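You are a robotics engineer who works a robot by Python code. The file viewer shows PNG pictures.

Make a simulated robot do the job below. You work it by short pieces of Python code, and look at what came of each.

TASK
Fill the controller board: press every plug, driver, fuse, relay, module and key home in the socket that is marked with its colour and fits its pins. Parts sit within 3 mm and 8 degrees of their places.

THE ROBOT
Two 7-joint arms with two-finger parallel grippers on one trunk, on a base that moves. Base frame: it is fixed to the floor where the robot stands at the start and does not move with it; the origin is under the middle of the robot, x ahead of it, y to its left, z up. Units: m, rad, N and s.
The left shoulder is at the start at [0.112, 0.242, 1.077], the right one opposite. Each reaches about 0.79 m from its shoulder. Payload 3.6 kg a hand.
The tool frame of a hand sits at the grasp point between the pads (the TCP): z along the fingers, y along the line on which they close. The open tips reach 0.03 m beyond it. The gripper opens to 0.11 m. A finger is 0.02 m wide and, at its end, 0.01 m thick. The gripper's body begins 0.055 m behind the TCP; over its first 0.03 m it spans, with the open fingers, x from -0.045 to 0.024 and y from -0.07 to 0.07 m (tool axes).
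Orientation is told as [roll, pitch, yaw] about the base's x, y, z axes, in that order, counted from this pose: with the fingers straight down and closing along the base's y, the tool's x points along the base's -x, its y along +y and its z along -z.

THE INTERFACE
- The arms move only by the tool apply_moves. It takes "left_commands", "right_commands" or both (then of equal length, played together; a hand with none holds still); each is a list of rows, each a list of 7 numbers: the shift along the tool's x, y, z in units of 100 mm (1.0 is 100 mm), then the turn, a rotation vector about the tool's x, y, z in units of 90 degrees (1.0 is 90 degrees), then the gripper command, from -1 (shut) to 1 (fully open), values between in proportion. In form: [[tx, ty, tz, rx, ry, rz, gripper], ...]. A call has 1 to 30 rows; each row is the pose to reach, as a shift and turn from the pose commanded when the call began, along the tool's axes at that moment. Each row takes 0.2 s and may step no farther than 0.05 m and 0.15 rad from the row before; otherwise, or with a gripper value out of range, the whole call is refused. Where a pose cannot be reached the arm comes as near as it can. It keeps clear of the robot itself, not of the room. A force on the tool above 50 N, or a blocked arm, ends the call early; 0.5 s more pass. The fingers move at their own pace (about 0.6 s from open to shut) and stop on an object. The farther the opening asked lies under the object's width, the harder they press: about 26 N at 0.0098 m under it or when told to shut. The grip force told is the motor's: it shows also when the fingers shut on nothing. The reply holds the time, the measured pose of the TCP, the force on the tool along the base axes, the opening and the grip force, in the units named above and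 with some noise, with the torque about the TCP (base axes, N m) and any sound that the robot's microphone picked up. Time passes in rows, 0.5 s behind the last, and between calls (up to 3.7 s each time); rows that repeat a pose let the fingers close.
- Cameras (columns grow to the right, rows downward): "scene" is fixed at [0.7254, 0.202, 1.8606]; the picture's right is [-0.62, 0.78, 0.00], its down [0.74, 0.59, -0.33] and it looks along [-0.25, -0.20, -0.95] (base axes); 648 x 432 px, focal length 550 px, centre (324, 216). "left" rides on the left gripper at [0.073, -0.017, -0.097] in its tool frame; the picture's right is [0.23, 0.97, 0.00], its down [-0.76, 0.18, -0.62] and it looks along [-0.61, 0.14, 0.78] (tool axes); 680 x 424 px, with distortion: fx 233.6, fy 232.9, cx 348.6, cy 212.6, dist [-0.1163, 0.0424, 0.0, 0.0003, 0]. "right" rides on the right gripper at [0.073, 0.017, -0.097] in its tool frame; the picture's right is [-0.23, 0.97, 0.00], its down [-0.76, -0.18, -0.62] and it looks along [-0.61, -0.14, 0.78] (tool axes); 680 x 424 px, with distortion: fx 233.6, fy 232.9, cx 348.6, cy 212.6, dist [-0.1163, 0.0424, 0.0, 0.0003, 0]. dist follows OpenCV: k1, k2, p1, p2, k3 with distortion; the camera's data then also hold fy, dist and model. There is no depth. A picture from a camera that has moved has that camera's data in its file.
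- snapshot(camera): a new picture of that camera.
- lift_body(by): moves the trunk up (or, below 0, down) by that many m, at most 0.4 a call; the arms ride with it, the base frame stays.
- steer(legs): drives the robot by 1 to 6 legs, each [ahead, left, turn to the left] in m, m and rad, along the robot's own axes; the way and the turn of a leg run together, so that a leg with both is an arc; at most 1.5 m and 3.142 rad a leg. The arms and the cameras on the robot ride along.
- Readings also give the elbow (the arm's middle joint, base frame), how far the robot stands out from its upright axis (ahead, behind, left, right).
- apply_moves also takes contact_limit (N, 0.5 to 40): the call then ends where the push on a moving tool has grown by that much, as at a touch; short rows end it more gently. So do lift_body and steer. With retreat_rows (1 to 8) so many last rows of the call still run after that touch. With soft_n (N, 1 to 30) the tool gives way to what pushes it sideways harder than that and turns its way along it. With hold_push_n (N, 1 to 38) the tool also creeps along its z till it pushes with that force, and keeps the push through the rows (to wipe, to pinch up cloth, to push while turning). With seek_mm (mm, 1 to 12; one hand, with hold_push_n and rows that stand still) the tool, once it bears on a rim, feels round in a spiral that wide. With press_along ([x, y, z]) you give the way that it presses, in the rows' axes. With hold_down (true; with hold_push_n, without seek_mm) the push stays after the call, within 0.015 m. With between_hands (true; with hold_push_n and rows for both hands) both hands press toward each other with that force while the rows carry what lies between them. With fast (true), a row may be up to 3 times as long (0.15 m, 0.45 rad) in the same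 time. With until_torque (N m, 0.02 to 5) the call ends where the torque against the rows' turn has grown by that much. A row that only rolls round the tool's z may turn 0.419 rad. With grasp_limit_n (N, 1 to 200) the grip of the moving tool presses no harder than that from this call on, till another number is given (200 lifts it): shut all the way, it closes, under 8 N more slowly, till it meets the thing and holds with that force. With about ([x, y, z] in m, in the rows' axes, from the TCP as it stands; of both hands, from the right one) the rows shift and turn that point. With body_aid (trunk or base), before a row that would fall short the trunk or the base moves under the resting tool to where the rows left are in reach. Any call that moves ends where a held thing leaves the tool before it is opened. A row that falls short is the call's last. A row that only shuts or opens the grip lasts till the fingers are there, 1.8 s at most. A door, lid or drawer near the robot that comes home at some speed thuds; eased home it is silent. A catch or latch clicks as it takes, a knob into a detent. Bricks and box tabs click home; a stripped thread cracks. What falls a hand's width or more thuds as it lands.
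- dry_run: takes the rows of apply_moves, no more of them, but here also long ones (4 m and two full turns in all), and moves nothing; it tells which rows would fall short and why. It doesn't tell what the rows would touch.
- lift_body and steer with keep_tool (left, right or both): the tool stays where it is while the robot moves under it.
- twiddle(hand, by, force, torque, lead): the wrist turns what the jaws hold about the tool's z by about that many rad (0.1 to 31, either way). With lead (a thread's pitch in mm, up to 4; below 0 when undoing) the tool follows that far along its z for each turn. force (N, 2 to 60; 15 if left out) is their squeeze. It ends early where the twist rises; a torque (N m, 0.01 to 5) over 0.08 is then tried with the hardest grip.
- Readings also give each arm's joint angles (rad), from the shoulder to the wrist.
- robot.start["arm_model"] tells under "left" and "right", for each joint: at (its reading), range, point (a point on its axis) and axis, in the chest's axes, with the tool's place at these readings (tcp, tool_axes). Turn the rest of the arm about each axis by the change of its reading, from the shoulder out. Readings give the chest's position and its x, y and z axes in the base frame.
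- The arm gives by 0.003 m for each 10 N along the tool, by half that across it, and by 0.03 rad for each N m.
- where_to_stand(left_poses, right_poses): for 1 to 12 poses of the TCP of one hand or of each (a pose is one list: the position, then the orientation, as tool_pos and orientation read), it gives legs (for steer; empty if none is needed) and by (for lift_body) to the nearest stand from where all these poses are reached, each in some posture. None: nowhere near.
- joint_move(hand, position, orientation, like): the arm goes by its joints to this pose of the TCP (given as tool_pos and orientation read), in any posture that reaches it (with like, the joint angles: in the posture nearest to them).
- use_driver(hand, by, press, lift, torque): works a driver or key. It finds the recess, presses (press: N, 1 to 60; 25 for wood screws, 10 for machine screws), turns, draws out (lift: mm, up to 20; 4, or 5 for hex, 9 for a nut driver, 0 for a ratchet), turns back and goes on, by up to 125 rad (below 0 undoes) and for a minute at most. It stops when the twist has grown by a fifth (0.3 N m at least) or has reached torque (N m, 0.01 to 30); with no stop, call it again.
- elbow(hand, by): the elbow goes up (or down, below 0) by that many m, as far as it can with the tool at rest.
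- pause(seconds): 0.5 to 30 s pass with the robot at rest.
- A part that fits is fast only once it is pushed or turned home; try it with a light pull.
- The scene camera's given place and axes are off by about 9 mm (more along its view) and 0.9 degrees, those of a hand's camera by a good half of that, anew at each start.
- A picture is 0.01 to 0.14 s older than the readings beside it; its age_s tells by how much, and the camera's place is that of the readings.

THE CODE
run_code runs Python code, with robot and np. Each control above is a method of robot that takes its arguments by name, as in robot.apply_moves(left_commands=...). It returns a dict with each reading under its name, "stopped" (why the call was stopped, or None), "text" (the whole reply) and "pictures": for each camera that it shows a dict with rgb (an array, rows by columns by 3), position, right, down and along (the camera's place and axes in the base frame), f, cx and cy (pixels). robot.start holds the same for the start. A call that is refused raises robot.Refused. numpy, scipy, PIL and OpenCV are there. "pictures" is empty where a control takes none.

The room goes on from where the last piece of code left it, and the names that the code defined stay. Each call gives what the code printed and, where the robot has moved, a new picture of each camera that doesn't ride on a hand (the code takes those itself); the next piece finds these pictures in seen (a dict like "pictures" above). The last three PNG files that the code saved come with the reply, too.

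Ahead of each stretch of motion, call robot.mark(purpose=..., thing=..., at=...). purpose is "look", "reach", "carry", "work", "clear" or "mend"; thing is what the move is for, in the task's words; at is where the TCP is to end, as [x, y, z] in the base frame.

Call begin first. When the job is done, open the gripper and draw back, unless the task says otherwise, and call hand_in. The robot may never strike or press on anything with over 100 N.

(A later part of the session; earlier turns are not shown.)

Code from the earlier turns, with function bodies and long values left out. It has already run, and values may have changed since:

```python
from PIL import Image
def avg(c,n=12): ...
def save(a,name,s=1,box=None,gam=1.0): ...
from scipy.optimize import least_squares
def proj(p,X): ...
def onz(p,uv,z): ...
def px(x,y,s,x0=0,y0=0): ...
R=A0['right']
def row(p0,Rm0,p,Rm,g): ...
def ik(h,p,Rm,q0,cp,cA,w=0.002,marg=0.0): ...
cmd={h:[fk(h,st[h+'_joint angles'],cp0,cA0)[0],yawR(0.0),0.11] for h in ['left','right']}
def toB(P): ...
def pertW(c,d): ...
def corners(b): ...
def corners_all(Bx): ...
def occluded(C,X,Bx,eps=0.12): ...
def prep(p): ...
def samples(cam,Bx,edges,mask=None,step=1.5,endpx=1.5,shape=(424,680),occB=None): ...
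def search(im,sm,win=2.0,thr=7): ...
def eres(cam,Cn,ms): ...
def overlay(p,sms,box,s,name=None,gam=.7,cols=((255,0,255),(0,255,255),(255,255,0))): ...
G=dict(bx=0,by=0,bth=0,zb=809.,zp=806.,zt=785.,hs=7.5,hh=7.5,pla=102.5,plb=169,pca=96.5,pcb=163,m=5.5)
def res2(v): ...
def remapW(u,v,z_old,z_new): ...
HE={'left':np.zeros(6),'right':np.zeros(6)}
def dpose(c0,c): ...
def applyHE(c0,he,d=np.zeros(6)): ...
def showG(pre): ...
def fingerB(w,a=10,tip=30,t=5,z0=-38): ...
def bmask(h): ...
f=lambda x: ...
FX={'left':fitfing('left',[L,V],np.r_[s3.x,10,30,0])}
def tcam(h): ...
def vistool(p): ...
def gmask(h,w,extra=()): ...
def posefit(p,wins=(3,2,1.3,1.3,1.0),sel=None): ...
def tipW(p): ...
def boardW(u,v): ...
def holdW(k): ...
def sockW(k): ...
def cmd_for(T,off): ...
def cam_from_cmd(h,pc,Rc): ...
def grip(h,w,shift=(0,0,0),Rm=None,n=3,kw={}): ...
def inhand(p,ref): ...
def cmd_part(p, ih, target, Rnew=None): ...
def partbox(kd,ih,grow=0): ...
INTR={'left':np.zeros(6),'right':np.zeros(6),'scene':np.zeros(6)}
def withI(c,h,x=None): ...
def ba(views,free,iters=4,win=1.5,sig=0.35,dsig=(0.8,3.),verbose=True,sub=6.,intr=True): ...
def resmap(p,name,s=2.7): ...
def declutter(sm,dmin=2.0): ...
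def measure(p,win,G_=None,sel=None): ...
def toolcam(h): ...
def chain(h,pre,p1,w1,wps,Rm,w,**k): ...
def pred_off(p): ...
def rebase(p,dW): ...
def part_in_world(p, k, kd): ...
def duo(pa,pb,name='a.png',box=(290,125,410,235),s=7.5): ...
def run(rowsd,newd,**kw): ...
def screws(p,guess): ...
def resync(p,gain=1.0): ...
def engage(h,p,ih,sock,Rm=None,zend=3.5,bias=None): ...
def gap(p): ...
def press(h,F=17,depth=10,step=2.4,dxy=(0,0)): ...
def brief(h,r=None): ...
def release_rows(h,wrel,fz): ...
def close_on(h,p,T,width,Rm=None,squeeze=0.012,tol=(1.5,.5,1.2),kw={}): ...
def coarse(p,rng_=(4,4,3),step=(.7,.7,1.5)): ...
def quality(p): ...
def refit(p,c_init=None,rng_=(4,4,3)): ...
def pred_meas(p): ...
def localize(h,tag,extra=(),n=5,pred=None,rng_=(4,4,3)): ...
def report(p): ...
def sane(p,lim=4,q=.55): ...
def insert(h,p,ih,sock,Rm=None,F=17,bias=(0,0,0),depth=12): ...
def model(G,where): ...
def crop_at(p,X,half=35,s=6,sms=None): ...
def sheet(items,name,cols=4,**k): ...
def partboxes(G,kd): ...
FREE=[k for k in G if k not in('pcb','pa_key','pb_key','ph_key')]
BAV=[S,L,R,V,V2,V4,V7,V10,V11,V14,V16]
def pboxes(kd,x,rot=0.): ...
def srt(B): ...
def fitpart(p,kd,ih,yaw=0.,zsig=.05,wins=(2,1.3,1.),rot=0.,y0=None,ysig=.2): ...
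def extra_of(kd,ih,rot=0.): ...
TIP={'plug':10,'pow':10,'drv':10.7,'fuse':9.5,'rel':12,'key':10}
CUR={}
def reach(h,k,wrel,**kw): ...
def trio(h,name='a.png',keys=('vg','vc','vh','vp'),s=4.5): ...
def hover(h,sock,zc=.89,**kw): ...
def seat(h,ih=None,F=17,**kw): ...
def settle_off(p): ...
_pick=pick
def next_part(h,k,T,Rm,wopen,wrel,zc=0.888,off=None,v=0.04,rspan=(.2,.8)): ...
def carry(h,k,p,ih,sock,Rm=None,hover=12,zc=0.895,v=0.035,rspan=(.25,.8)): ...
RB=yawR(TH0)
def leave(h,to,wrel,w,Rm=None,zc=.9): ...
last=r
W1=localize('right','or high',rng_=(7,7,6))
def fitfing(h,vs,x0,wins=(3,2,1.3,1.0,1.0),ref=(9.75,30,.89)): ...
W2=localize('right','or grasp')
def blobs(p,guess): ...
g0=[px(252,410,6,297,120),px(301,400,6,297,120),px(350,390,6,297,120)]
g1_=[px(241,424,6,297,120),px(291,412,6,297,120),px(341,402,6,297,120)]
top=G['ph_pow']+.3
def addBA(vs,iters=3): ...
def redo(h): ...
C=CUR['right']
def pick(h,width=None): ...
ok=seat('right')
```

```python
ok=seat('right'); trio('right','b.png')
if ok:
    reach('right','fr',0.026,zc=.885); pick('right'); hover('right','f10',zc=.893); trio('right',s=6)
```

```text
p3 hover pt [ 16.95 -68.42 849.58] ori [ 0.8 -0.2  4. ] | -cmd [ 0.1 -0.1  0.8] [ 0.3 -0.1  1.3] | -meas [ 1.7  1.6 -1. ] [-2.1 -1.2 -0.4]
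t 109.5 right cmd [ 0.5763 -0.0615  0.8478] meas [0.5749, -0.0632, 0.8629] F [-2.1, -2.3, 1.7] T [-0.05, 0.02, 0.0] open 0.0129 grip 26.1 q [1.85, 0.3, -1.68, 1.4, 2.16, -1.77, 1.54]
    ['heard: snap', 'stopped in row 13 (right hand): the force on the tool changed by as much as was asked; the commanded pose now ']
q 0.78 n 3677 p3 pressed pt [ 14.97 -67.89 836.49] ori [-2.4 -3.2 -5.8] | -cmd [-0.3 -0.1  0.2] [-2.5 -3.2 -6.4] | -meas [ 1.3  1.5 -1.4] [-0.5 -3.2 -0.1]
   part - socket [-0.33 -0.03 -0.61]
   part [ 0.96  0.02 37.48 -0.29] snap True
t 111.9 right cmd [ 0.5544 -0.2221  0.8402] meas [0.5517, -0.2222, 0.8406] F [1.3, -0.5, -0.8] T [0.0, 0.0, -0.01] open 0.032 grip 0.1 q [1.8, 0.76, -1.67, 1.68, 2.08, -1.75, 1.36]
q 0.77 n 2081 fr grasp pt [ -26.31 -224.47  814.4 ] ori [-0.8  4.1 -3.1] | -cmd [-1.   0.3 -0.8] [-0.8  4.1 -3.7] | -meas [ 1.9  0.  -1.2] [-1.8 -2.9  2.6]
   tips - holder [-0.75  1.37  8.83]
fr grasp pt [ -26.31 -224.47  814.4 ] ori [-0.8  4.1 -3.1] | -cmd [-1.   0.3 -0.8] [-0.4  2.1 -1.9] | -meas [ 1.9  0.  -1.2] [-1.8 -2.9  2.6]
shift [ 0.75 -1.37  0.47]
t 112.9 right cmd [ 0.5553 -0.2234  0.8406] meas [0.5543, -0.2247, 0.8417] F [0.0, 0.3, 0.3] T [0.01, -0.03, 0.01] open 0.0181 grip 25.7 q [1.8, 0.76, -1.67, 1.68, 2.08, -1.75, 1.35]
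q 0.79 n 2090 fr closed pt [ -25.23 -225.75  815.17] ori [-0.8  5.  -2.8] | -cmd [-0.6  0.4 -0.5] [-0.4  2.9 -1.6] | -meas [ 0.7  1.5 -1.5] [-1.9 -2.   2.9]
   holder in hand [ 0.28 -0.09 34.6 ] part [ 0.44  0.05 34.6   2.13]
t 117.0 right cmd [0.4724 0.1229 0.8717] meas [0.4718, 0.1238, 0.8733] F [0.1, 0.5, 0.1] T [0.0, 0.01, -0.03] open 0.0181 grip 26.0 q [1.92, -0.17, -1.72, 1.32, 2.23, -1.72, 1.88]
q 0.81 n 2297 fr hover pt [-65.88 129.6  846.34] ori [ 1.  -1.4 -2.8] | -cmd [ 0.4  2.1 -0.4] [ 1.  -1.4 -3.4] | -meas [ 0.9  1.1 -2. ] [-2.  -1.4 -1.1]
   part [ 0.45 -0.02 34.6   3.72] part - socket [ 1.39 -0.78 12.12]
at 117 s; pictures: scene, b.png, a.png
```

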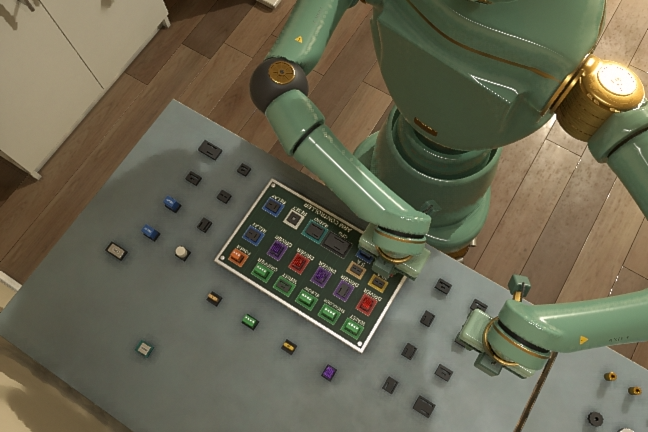

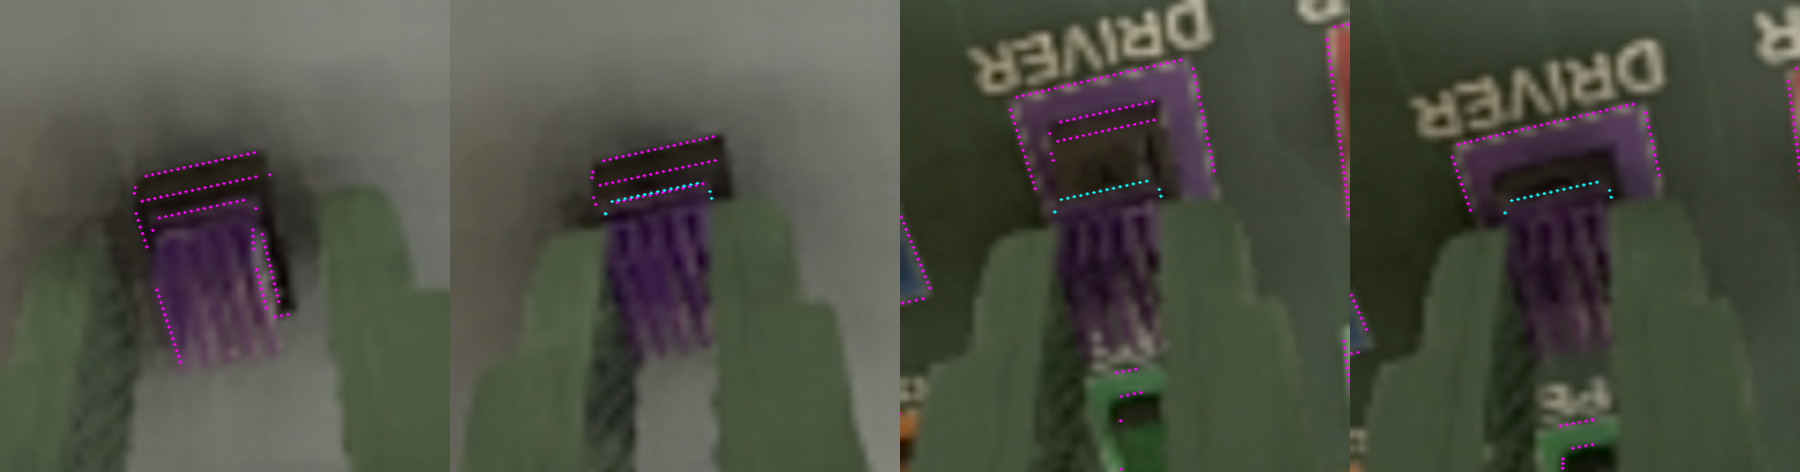

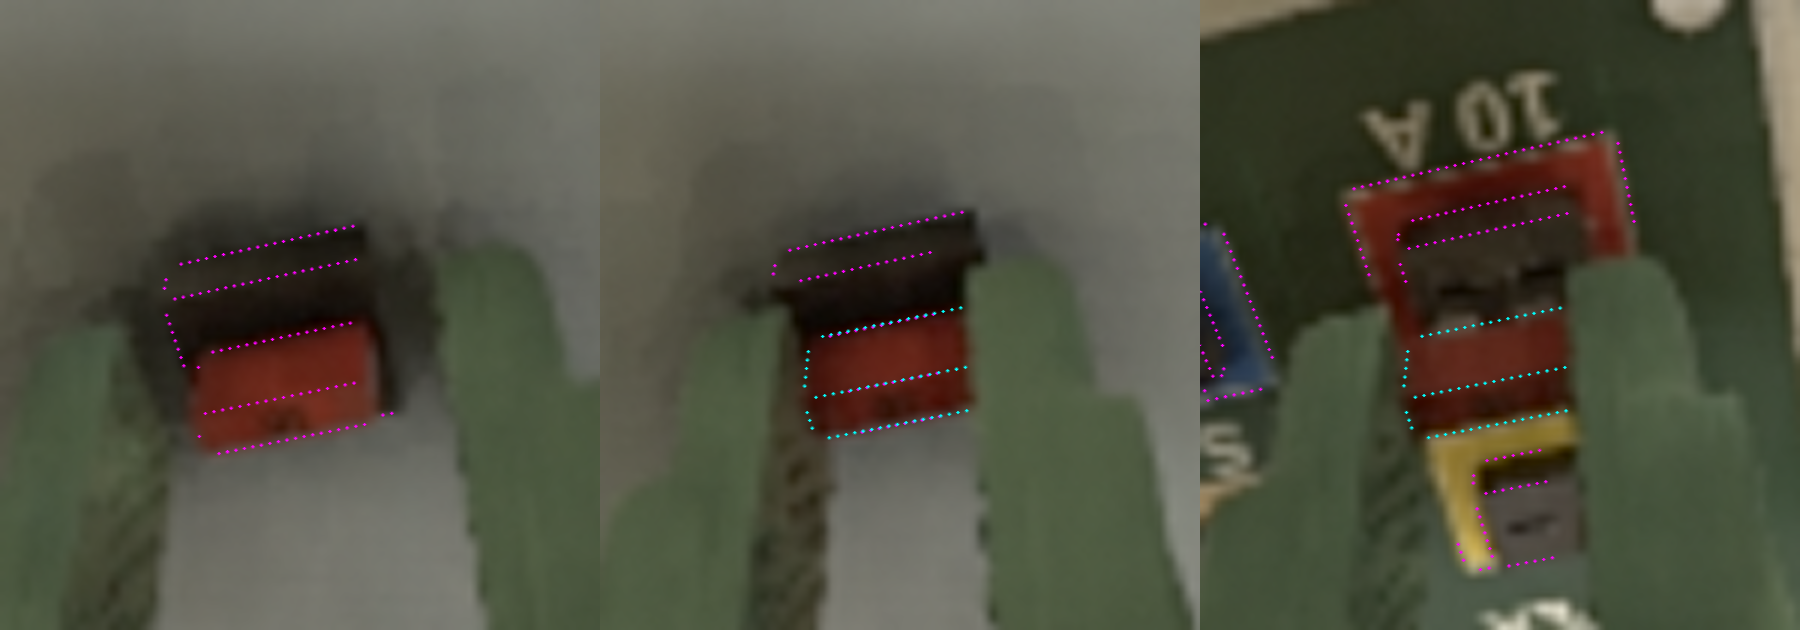

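```python
ok=seat('right'); trio('right','b.png')
if ok:
    TIP['rel']=11
    p=reach('right','b1',0.029,zc=.888); overlay(p,[p['sm']],(100,40,620,330),3.5,'a.png')
```

```text
fr hover pt [-65.88 129.6  846.34] ori [ 1.  -1.4 -2.8] | -cmd [ 0.4  2.1 -0.4] [ 0.4 -0.6 -1.4] | -meas [ 0.9  1.1 -2. ] [-2.  -1.4 -1.1]
t 119.9 right cmd [0.4709 0.1236 0.8457] meas [0.4689, 0.1234, 0.8612] F [0.0, -0.3, 3.2] T [0.02, 0.0, -0.01] open 0.0181 grip 25.7 q [1.9, -0.18, -1.73, 1.32, 2.2, -1.7, 1.88]
    ['heard: snap', 'stopped in row 12 (right hand): the force on the tool changed by as much as was asked; the commanded pose now ']
q 0.83 n 2179 fr pressed pt [-67.65 130.22 834.14] ori [ 3.2 -2.7 -2.3] | -cmd [-0.   1.9 -0.4] [ 3.2 -2.7 -2.9] | -meas [ 2.   1.7 -2.1] [-1.8 -2.7 -0.6]
   part - socket [-0.37 -0.15 -0.07]
   part [ 0.33 -0.02 34.6   1.79] snap True
t 124.4 right cmd [ 0.6319 -0.2884  0.8419] meas [0.631, -0.2933, 0.8437] F [-0.9, 0.1, -0.4] T [0.0, 0.0, 0.0] open 0.0351 grip 0.2 q [1.78, 0.69, -1.61, 1.24, 2.12, -1.79, 0.99]
q 0.79 n 1141 b1 grasp pt [  43.62 -301.93  816.85] ori [-0.5 -0.   0.3] | -cmd [-0.2 -2.3 -0. ] [-0.5 -0.  -0.3] | -meas [ 1.3  2.5 -1.8] [-2.5 -4.  -1. ]
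   tips - holder [-0.99  0.75 11.28]
at 124 s; pictures: scene, b.png, a.png
```

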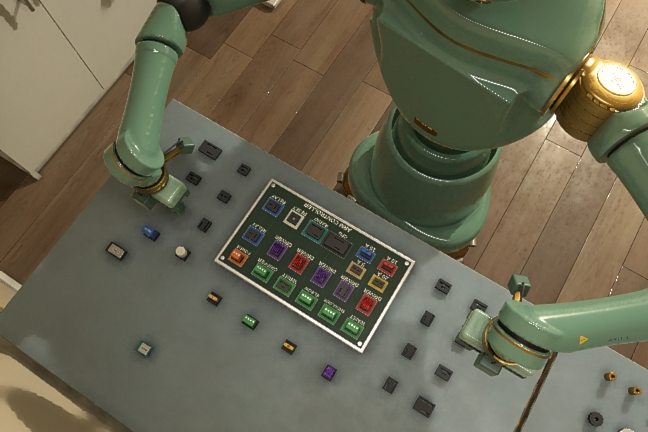

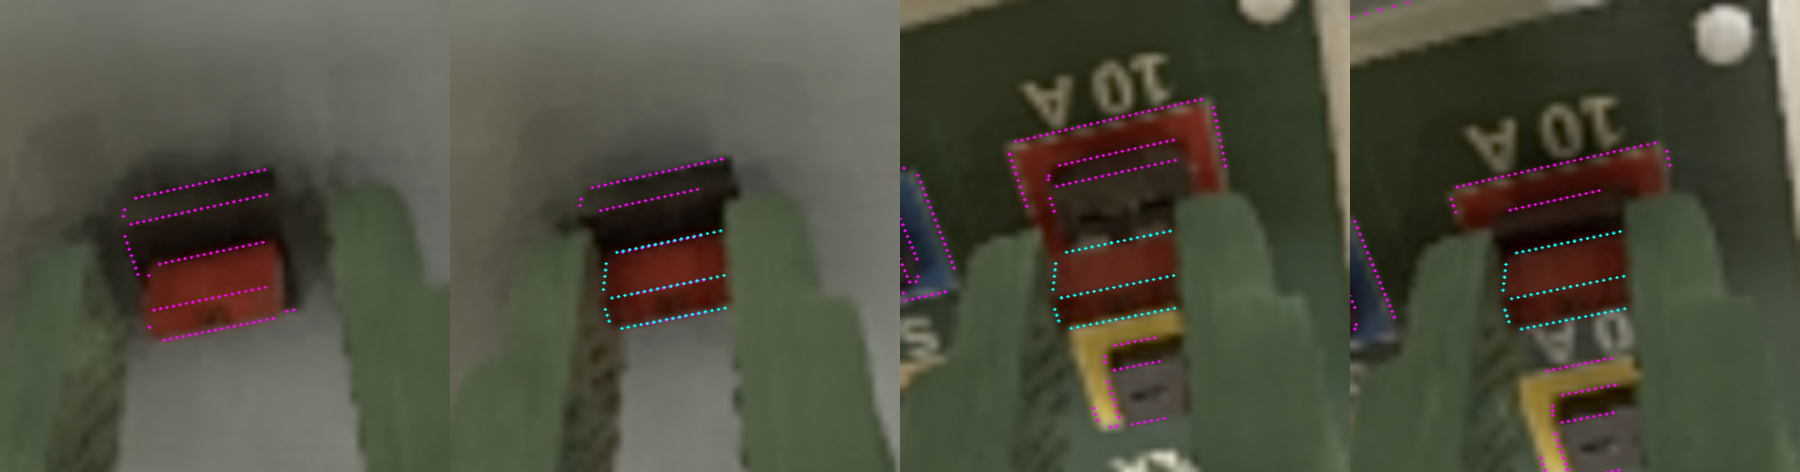

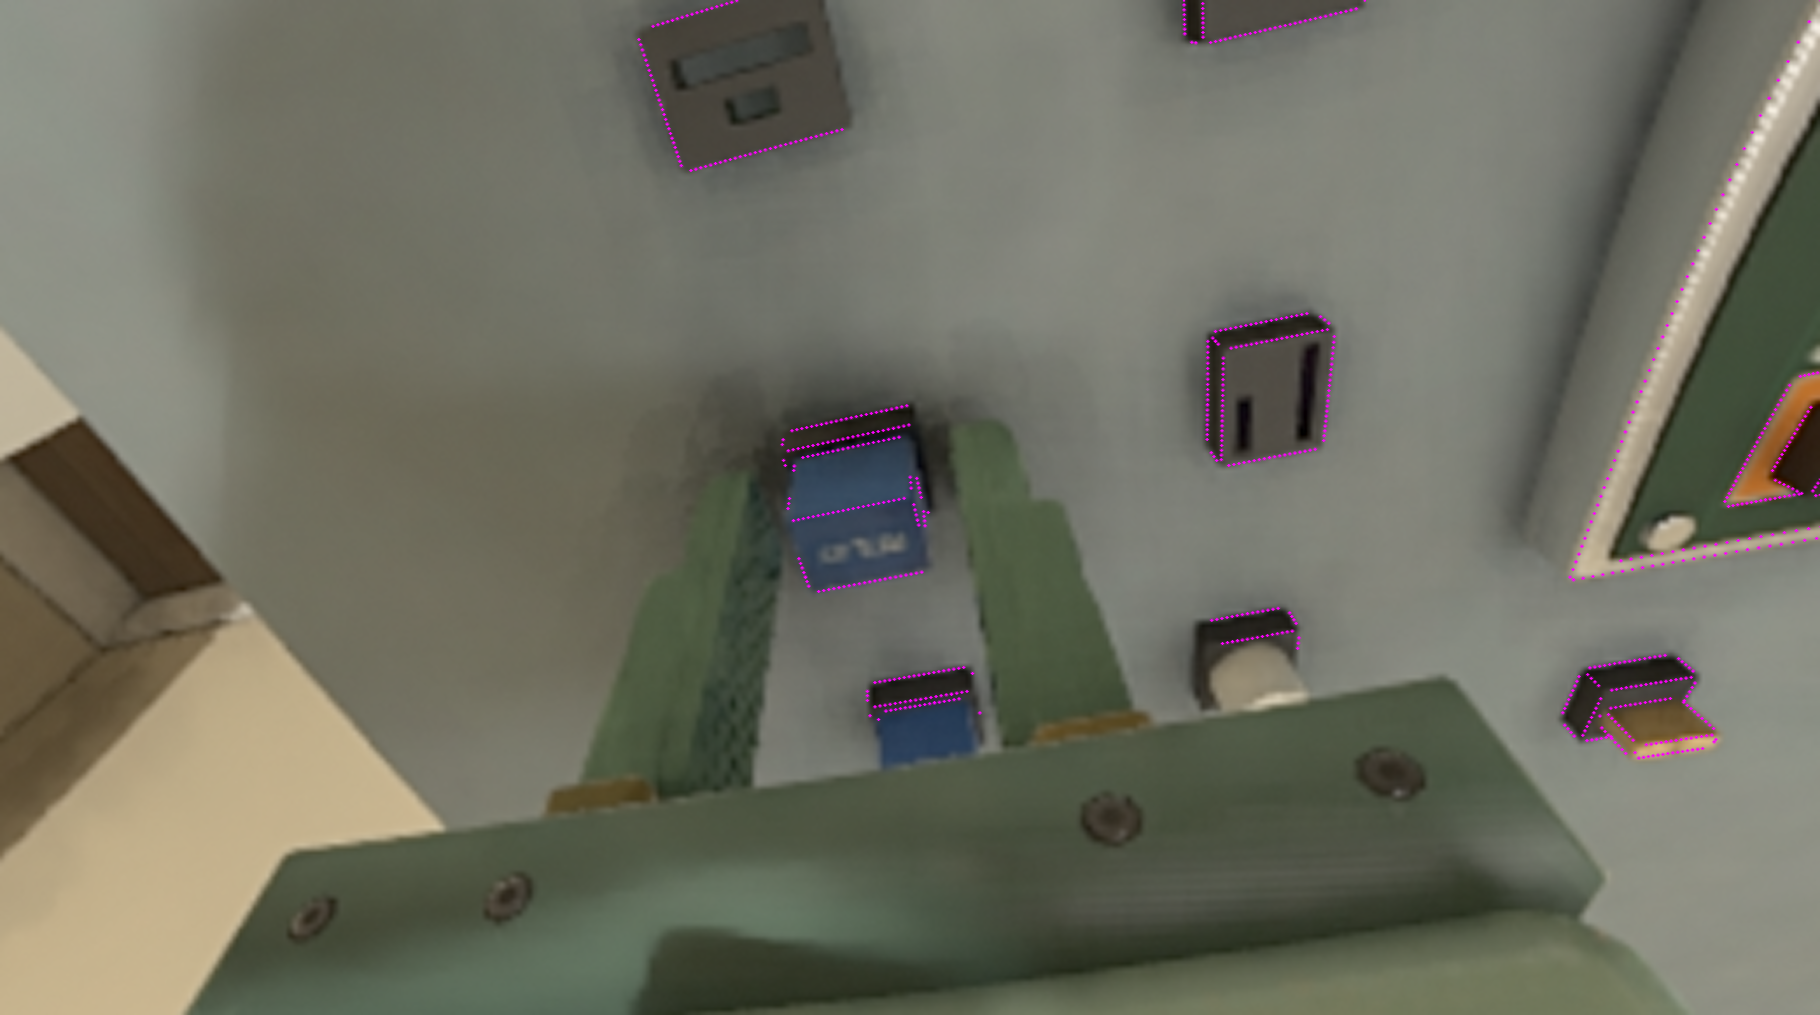

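```python
C=CUR['right']; addBA([C['vg']]); report(C['vg']); showG(('pa_r','pb_r','ph_r'))
pick('right'); hover('right','rel2',zc=.888); trio('right',s=6)
Sx=avg('scene',4); save(Sx['rgb'],'b.png',9,(140,165,310,270),.6)
```

```text
b1 grasp pt [  43.81 -301.82  816.9 ] ori [-0.6 -0.9  0.4] | -cmd [-0.  -2.2  0. ] [-0.6 -0.9 -0.2] | -meas [ 1.5  2.6 -1.8] [-2.6 -4.9 -1. ]
{'pa_rel': 7.67, 'pb_rel': 10.83, 'ph_rel': 22.03}
b1 grasp pt [  43.81 -301.82  816.9 ] ori [-0.6 -0.9  0.4] | -cmd [-0.  -2.2  0. ] [-0.3 -0.4 -0.1] | -meas [ 1.5  2.6 -1.8] [-2.6 -4.9 -1. ]
shift [ 0.84 -0.72 -0.37]
t 125.1 right cmd [ 0.6328 -0.289   0.8415] meas [0.6303, -0.2928, 0.8419] F [0.2, 0.2, 0.5] T [-0.01, 0.03, -0.02] open 0.021 grip 25.8 q [1.78, 0.69, -1.61, 1.24, 2.12, -1.79, 0.99]
q 0.81 n 1067 b1 closed pt [  44.07 -303.14  816.12] ori [ 0.4 -0.8 -0.1] | -cmd [-0.6 -2.8 -0.4] [ 0.7 -0.4 -0.6] | -meas [ 2.4  0.7 -0.8] [-1.6 -4.8 -1.4]
   holder in hand [-0.57  0.59 35.59] part [-0.68 -0.05 35.59 -2.42]
t 127.8 right cmd [ 0.513  -0.124   0.8726] meas [0.5102, -0.1267, 0.8744] F [0.3, 0.3, -0.1] T [0.04, 0.0, -0.01] open 0.021 grip 25.7 q [1.92, 0.58, -1.71, 1.82, 2.16, -1.76, 1.66]
q 0.79 n 2481 b1 hover pt [ -55.36 -123.87  847.88] ori [-0.6 -0.1  1.6] | -cmd [-0.5 -1.4  0.3] [-0.6 -0.1  0.8] | -meas [ 2.8  0.9 -1.5] [-2.6 -4.1  0.2]
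   part [-0.72 -0.03 35.59 -0.73] part - socket [ 0.82  0.08 12.69]
at 128 s; pictures: scene, a.png, b.png
```

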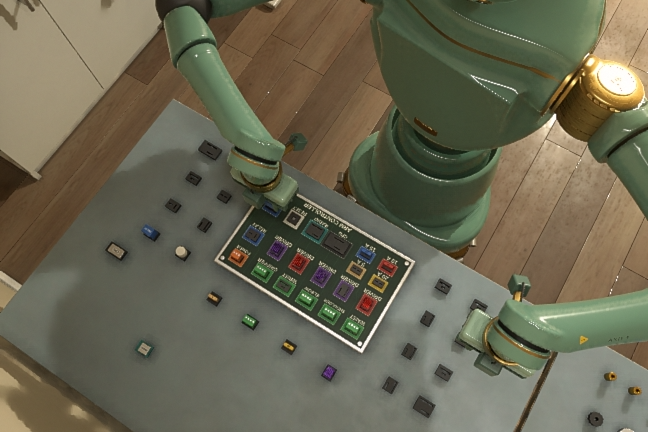

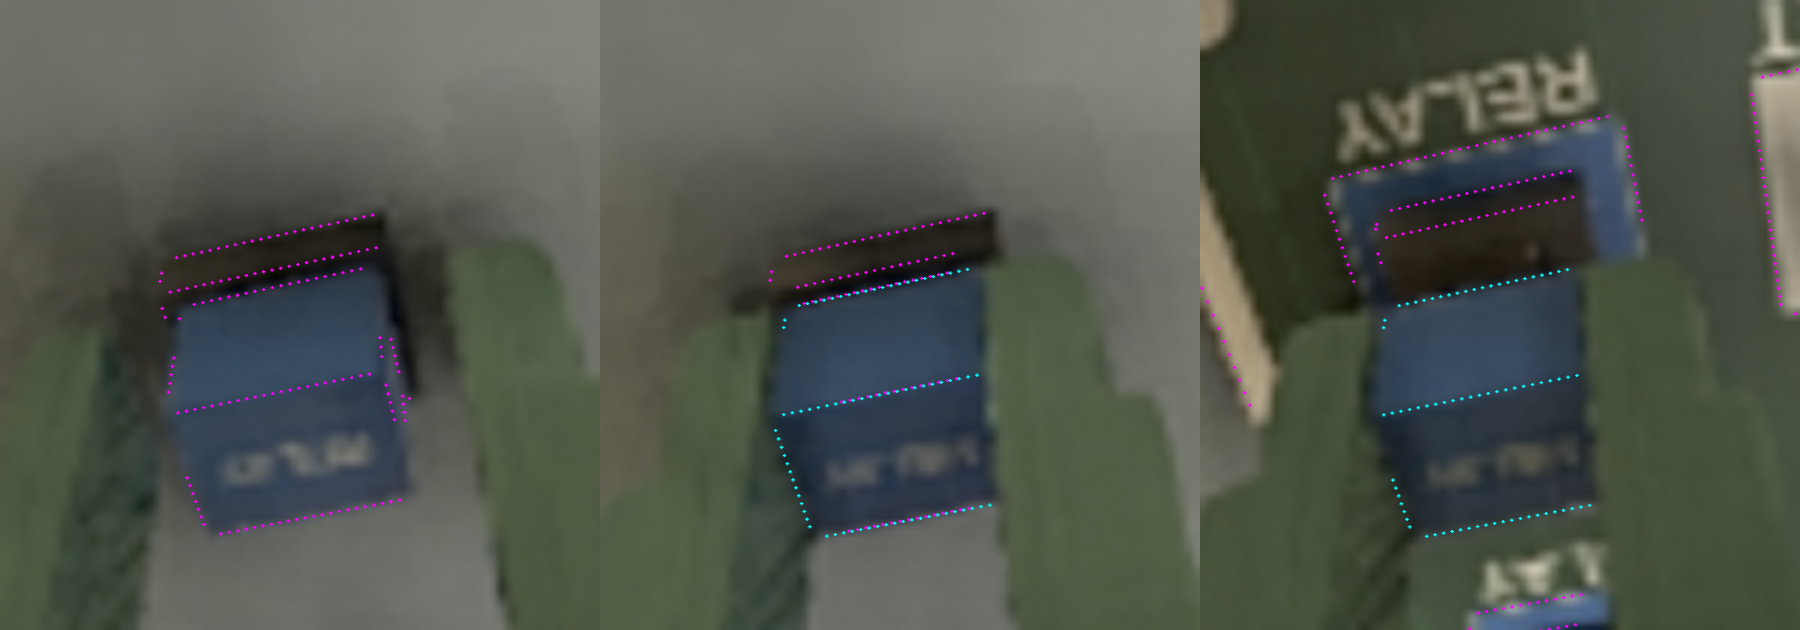

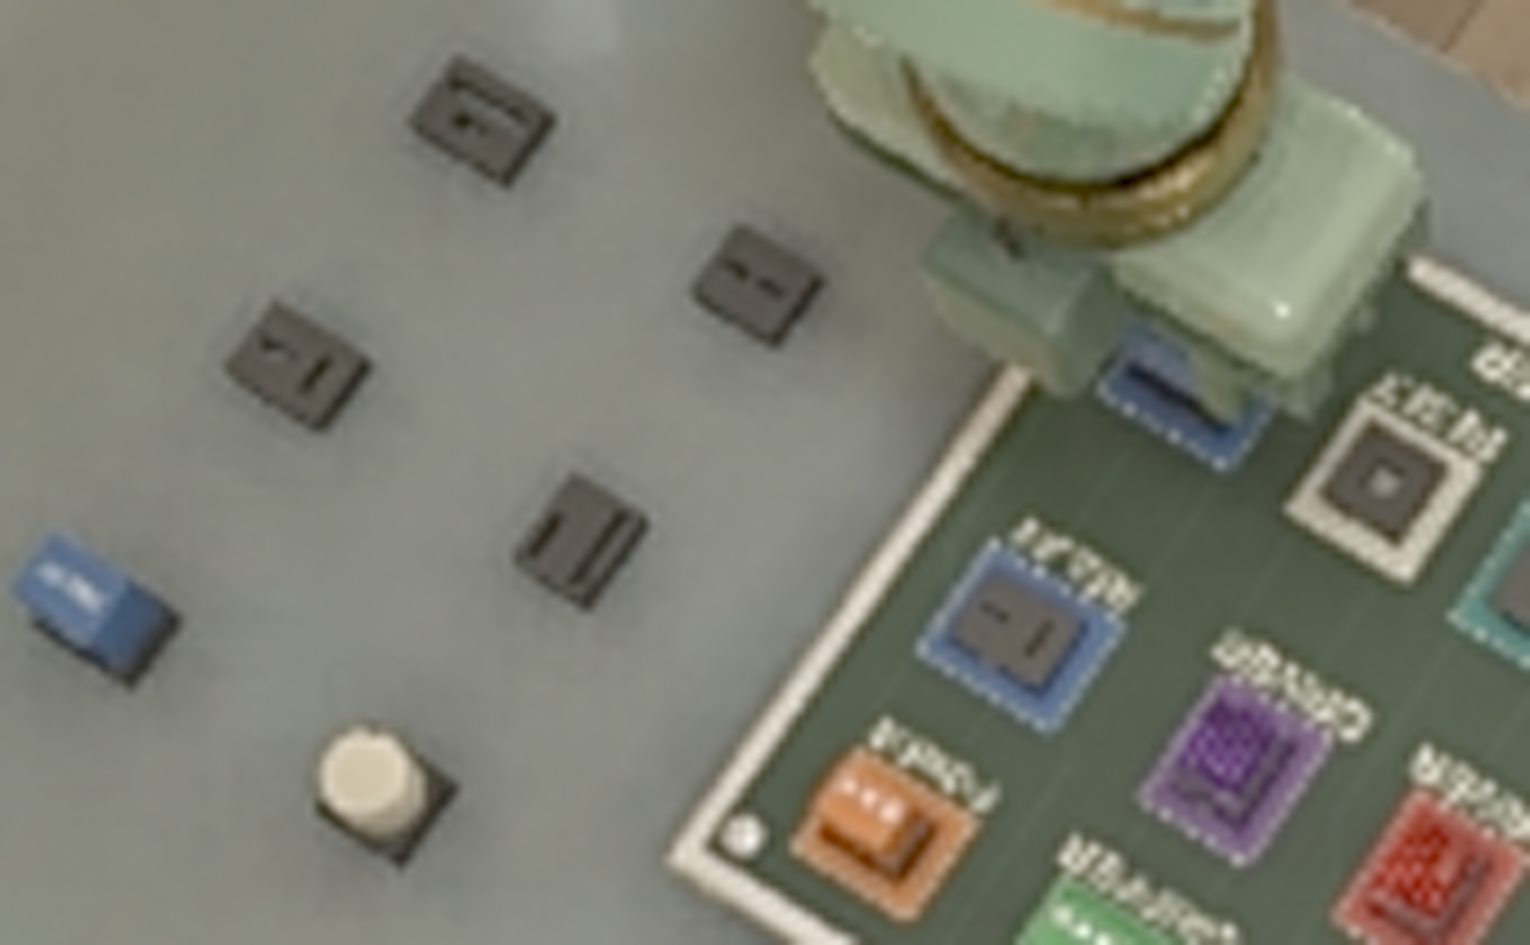

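```python
ok=seat('right'); trio('right','b.png')
p0,Rm0,_=cmd['right']
for k in('key','b2'):
    T=toB(holdW(k)); print(k,robot.dry_run(right_commands=[row(p0,Rm0,[p0[0],p0[1],.89],RB,0),row(p0,Rm0,[T[0],T[1],.89],RB,0),row(p0,Rm0,[T[0]+.004,T[1],.838],RB,0)])['text'])
    print(ik('right',np.r_[T[:2],.84],RB,np.array(last['right_joint angles']),last['chest position'],last['chest axes']))
```

```text
b1 hover pt [ -55.36 -123.87  847.88] ori [-0.6 -0.1  1.6] | -cmd [-0.5 -1.4  0.3] [-0.2 -0.1  0.3] | -meas [ 2.8  0.9 -1.5] [-2.6 -4.1  0.2]
t 130.8 right cmd [ 0.5122 -0.1242  0.8466] meas [0.5103, -0.128, 0.8618] F [-2.2, -1.0, 2.3] T [-0.01, 0.06, -0.01] open 0.021 grip 26.3 q [1.89, 0.58, -1.72, 1.82, 2.13, -1.74, 1.65]
    ['heard: snap', 'stopped in row 12 (right hand): the force on the tool changed by as much as was asked; the commanded pose now ']
q 0.78 n 2327 b1 pressed pt [ -56.46 -123.88  835.15] ori [-0.7  1.   1.4] | -cmd [-0.8 -1.3  0.3] [-0.7  1.   0.6] | -meas [ 1.7  2.2 -1.7] [-2.7 -3.   0.1]
   part - socket [-0.29  0.08 -0.04]
   part [-0.75 -0.02 35.59 -1.04] snap True
key every row is in reach
(array([ 1.764 ,  0.2697, -1.609 ,  0.6902,  2.1305, -1.791 ,  0.8626]), np.float64(0.00012247830120743568))
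b2 every row is in reach
(array([ 1.7594,  0.3289, -1.5962,  0.542 ,  2.1365, -1.7938,  0.6559]), np.float64(0.00019753510079348896))
at 131 s; pictures: scene, b.png
```

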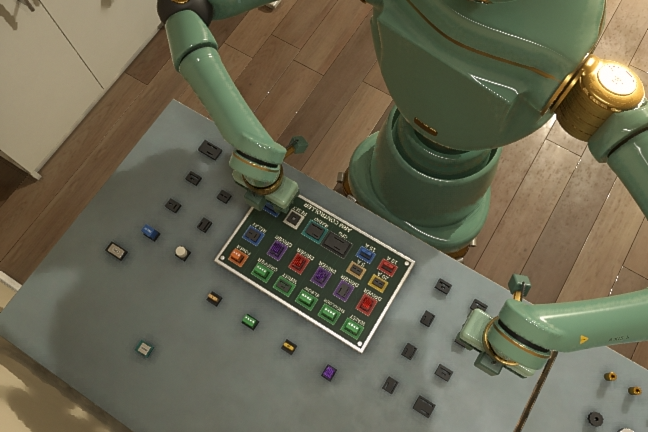

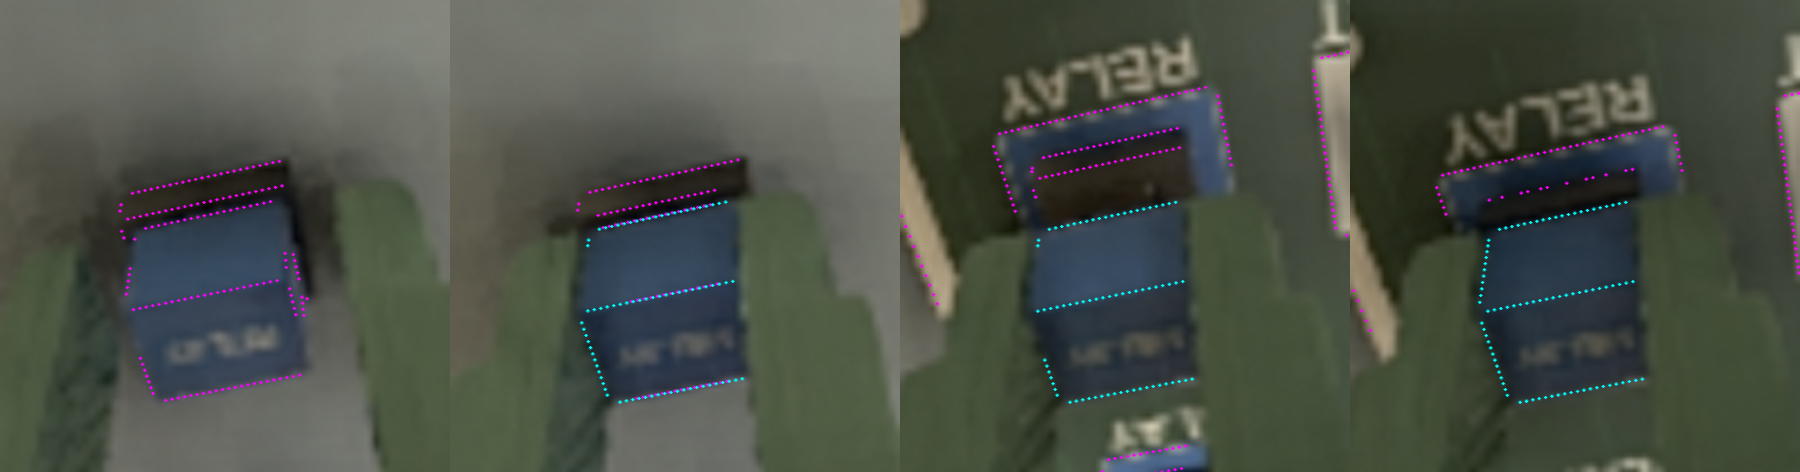

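```python
p=reach('right','b2',0.032,zc=.895); overlay(p,[p['sm']],(100,40,620,330),3.5,'b.png'); addBA([p]); report(p)
pick('right'); hover('right','rel1',zc=.895); trio('right',s=6)
```

```text
t 133.9 right cmd [ 0.7014 -0.2818  0.8418] meas [0.7006, -0.2824, 0.8433] F [0.3, 0.5, 0.3] T [-0.04, 0.01, 0.01] open 0.0347 grip 0.1 q [1.75, 0.35, -1.55, 0.58, 2.12, -1.83, 0.69]
q 0.80 n 620 b2 grasp pt [ 113.79 -301.33  816.92] ori [-4.  -2.3 -0.3] | -cmd [ 0.1 -0.   0.1] [-4.  -2.3 -1. ] | -meas [ 1.1  0.4 -1.4] [-8.  -8.3 -1.6]
   tips - holder [-1.1   1.22 11.38]
b2 grasp pt [ 113.89 -301.35  816.72] ori [-2.3 -0.   0.3] | -cmd [ 0.2 -0.1 -0.1] [-2.3 -0.  -0.4] | -meas [ 1.2  0.3 -1.6] [-6.3 -6.  -1. ]
b2 grasp pt [ 113.89 -301.35  816.72] ori [-2.3 -0.   0.3] | -cmd [ 0.2 -0.  -0.1] [-1.2 -0.  -0.2] | -meas [ 1.2  0.3 -1.6] [-6.3 -6.  -1. ]
shift [ 1.04 -1.09 -0.21]
t 134.6 right cmd [ 0.7026 -0.2828  0.8416] meas [0.7016, -0.2833, 0.8422] F [0.0, 0.0, 0.3] T [0.02, -0.01, -0.02] open 0.0208 grip 26.1 q [1.75, 0.34, -1.55, 0.56, 2.11, -1.83, 0.68]
q 0.84 n 600 b2 closed pt [ 115.03 -302.32  816.2 ] ori [-3.1 -0.9  0.4] | -cmd [ 0.3  0.1 -0.4] [-1.9 -0.9 -0.1] | -meas [ 1.5  0.4 -1. ] [-5.1 -6.9 -0.9]
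   holder in hand [ 0.11 -0.1  35.69] part [ 0.25 -0.05 35.69 -1.53]
t 137.4 right cmd [ 0.5829 -0.1186  0.8727] meas [0.5823, -0.1202, 0.8741] F [0.4, 0.6, -0.3] T [-0.02, 0.03, 0.02] open 0.0208 grip 25.1 q [1.89, 0.45, -1.68, 1.47, 2.19, -1.8, 1.46]
q 0.77 n 3174 b2 hover pt [  16.02 -125.01  847.41] ori [1.6 2.2 2.4] | -cmd [ 0.8  0.3 -0.3] [1.6 2.2 1.5] | -meas [ 1.7  1.7 -1.7] [-1.4 -0.8  1. ]
   part [ 0.11 -0.04 35.7   2.42] part - socket [ 1.22 -0.99 12.13]
at 137 s; pictures: scene, b.png, a.png
```

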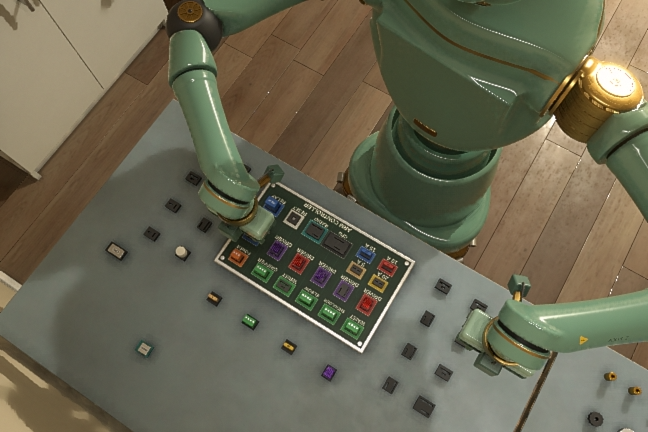

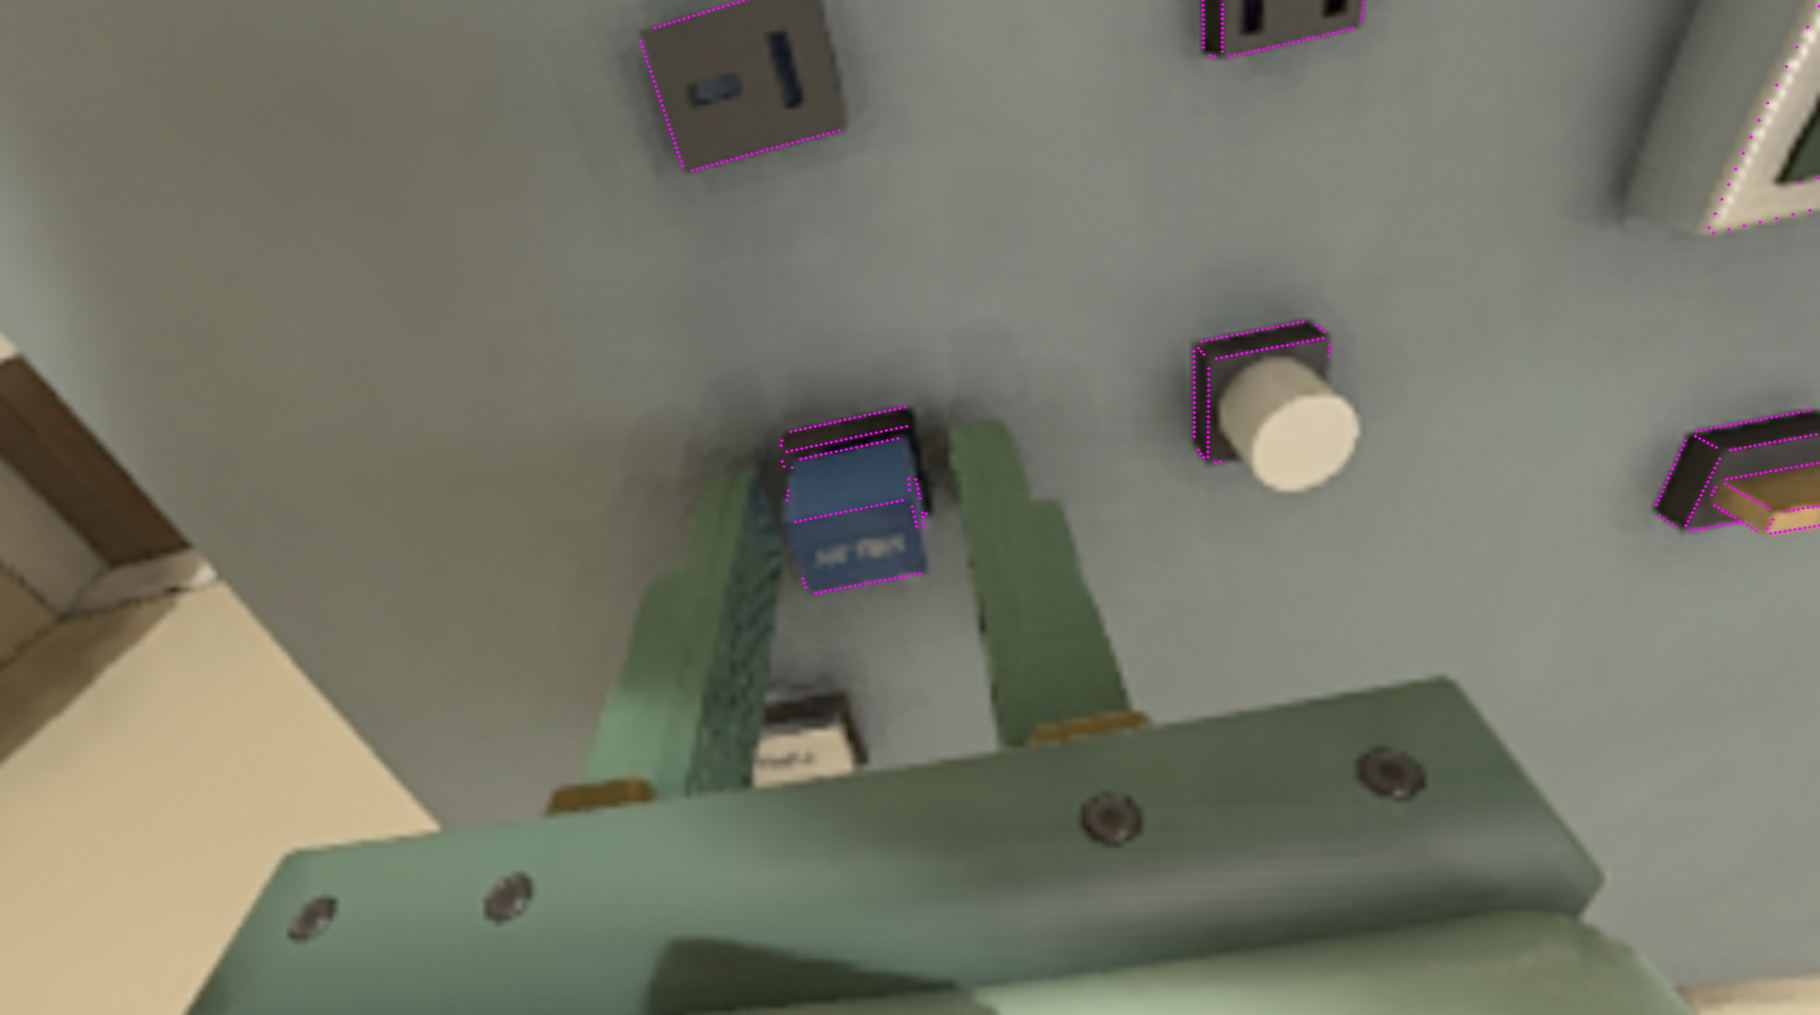

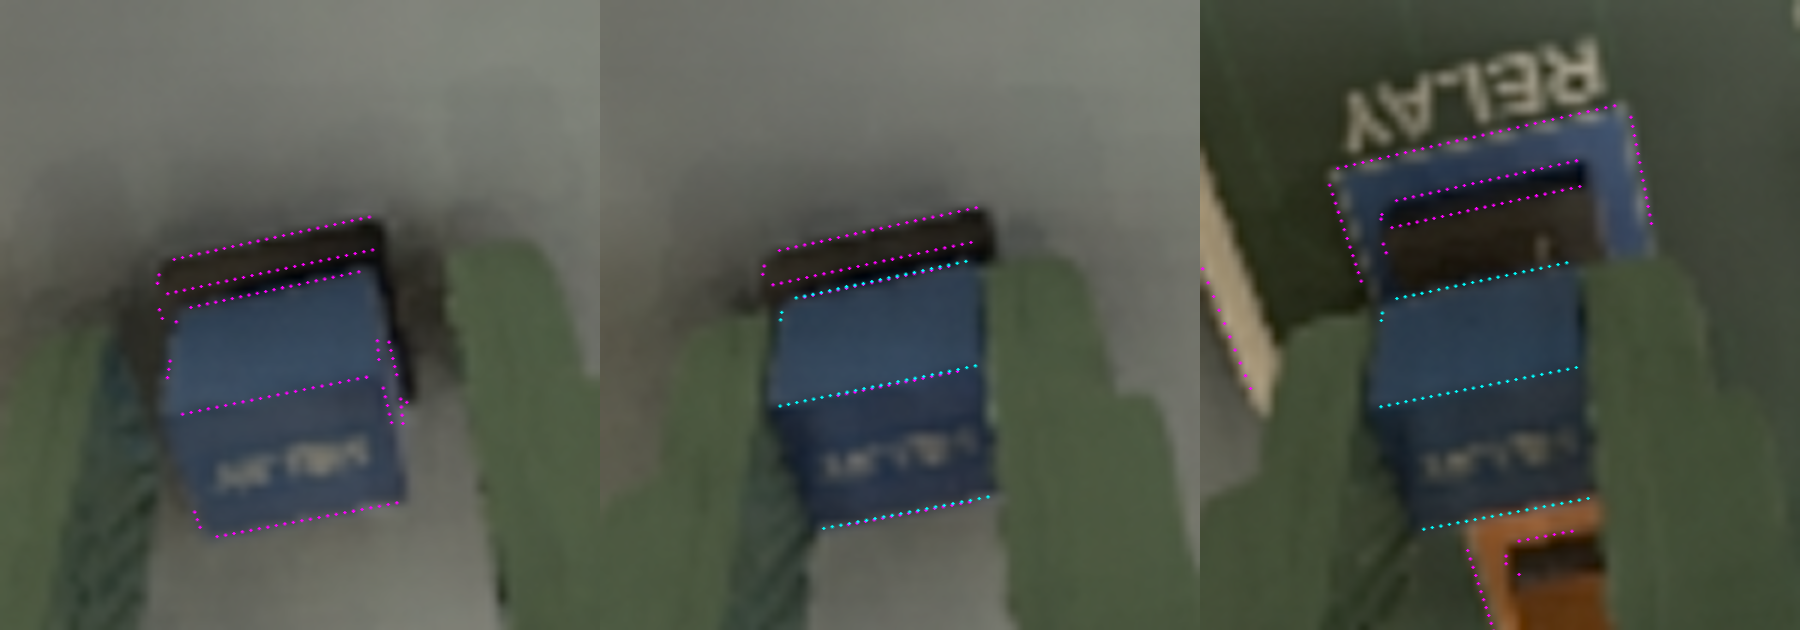

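```python
Pb2=CUR['right']['vg']
ok=seat('right'); trio('right','b.png')
def cylpts(c,x,up):
    # x=(cx,cy,zseat,r,h); returns 3D points on the top rim and the visible foot rim
    th=np.radians(np.arange(0,360,7.5)); n=np.c_[np.cos(th),np.sin(th),0*th]
    foot=np.r_[x[:3]]+x[3]*n; top=foot+[0,0,up*x[4]]; vis=((c['position']-foot)*n).sum(1)>8
    return np.r_[top,foot],np.r_[np.ones(len(th),bool),vis],np.r_[n,n]
def fitcyl(p,c,x0,sig,up=1,occ=None,wins=(3,2,1.3,1)):
    x=np.array(x0,float)
    for win in wins:
        X,vis,n=cylpts(c,x,up)
        if occ is not None: vis&=~occluded(c['position'],X,occ)
        uv=proj(c,X); tg=proj(c,X+.05*np.c_[-n[:,1],n[:,0],n[:,2]])-uv; tg/=np.linalg.norm(tg,axis=1,keepdims=True); i=np.where(vis)[0]
        sm=dict(i=i,uv=uv[i],tg=tg[i],n=np.c_[-tg[i,1],tg[i,0]]); ms=search(prep(p),sm,win,6)
        x=least_squares(lambda x:np.r_[((proj(c,cylpts(c,x,up)[0][ms['i']])-ms['m'])*ms['n']).sum(1)*ms['w']/.5,(x-x0)/sig],x,loss='soft_l1').x
    p['psm']=sm; return x
x=fitcyl(Pb2,Pb2['c'],np.r_[holdW('key'),9,15],np.array([.3,.3,.05,2,3])); print(x-np.r_[holdW('key'),0,0]); KEY=x[3:]
Image.fromarray(crop_at(Pb2,holdW('key')+[0,0,8],s=10,sms=[Pb2['sm'],Pb2['psm']])).save('a.png')
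```

```text
b2 hover pt [  16.02 -125.01  847.41] ori [1.6 2.2 2.4] | -cmd [ 0.9  0.3 -0.3] [0.6 0.9 0.6] | -meas [ 1.7  1.7 -1.7] [-1.4 -0.8  1. ]
t 140.4 right cmd [ 0.5816 -0.1178  0.8467] meas [0.5809, -0.1187, 0.8622] F [-1.0, -0.4, 1.3] T [-0.05, 0.07, -0.02] open 0.0208 grip 26.3 q [1.86, 0.44, -1.68, 1.48, 2.16, -1.78, 1.46]
    ['heard: snap', 'stopped in row 13 (right hand): the force on the tool changed by as much as was asked; the commanded pose now ']
q 0.75 n 3240 b2 pressed pt [  14.89 -123.91  834.9 ] ori [ 2.8 -1.2  1.2] | -cmd [ 1.   0.4 -0.7] [ 2.8 -1.2  0.4] | -meas [ 1.8  1.1 -2.3] [-2.2 -2.2 -0.1]
   part - socket [ 0.12  0.12 -0.38]
   part [ 0.02 -0.04 35.69  0.42] snap True
[ 0.1517  0.2844  0.0045  8.9846 16.124 ]
at 140 s; pictures: scene, b.png, a.png
```

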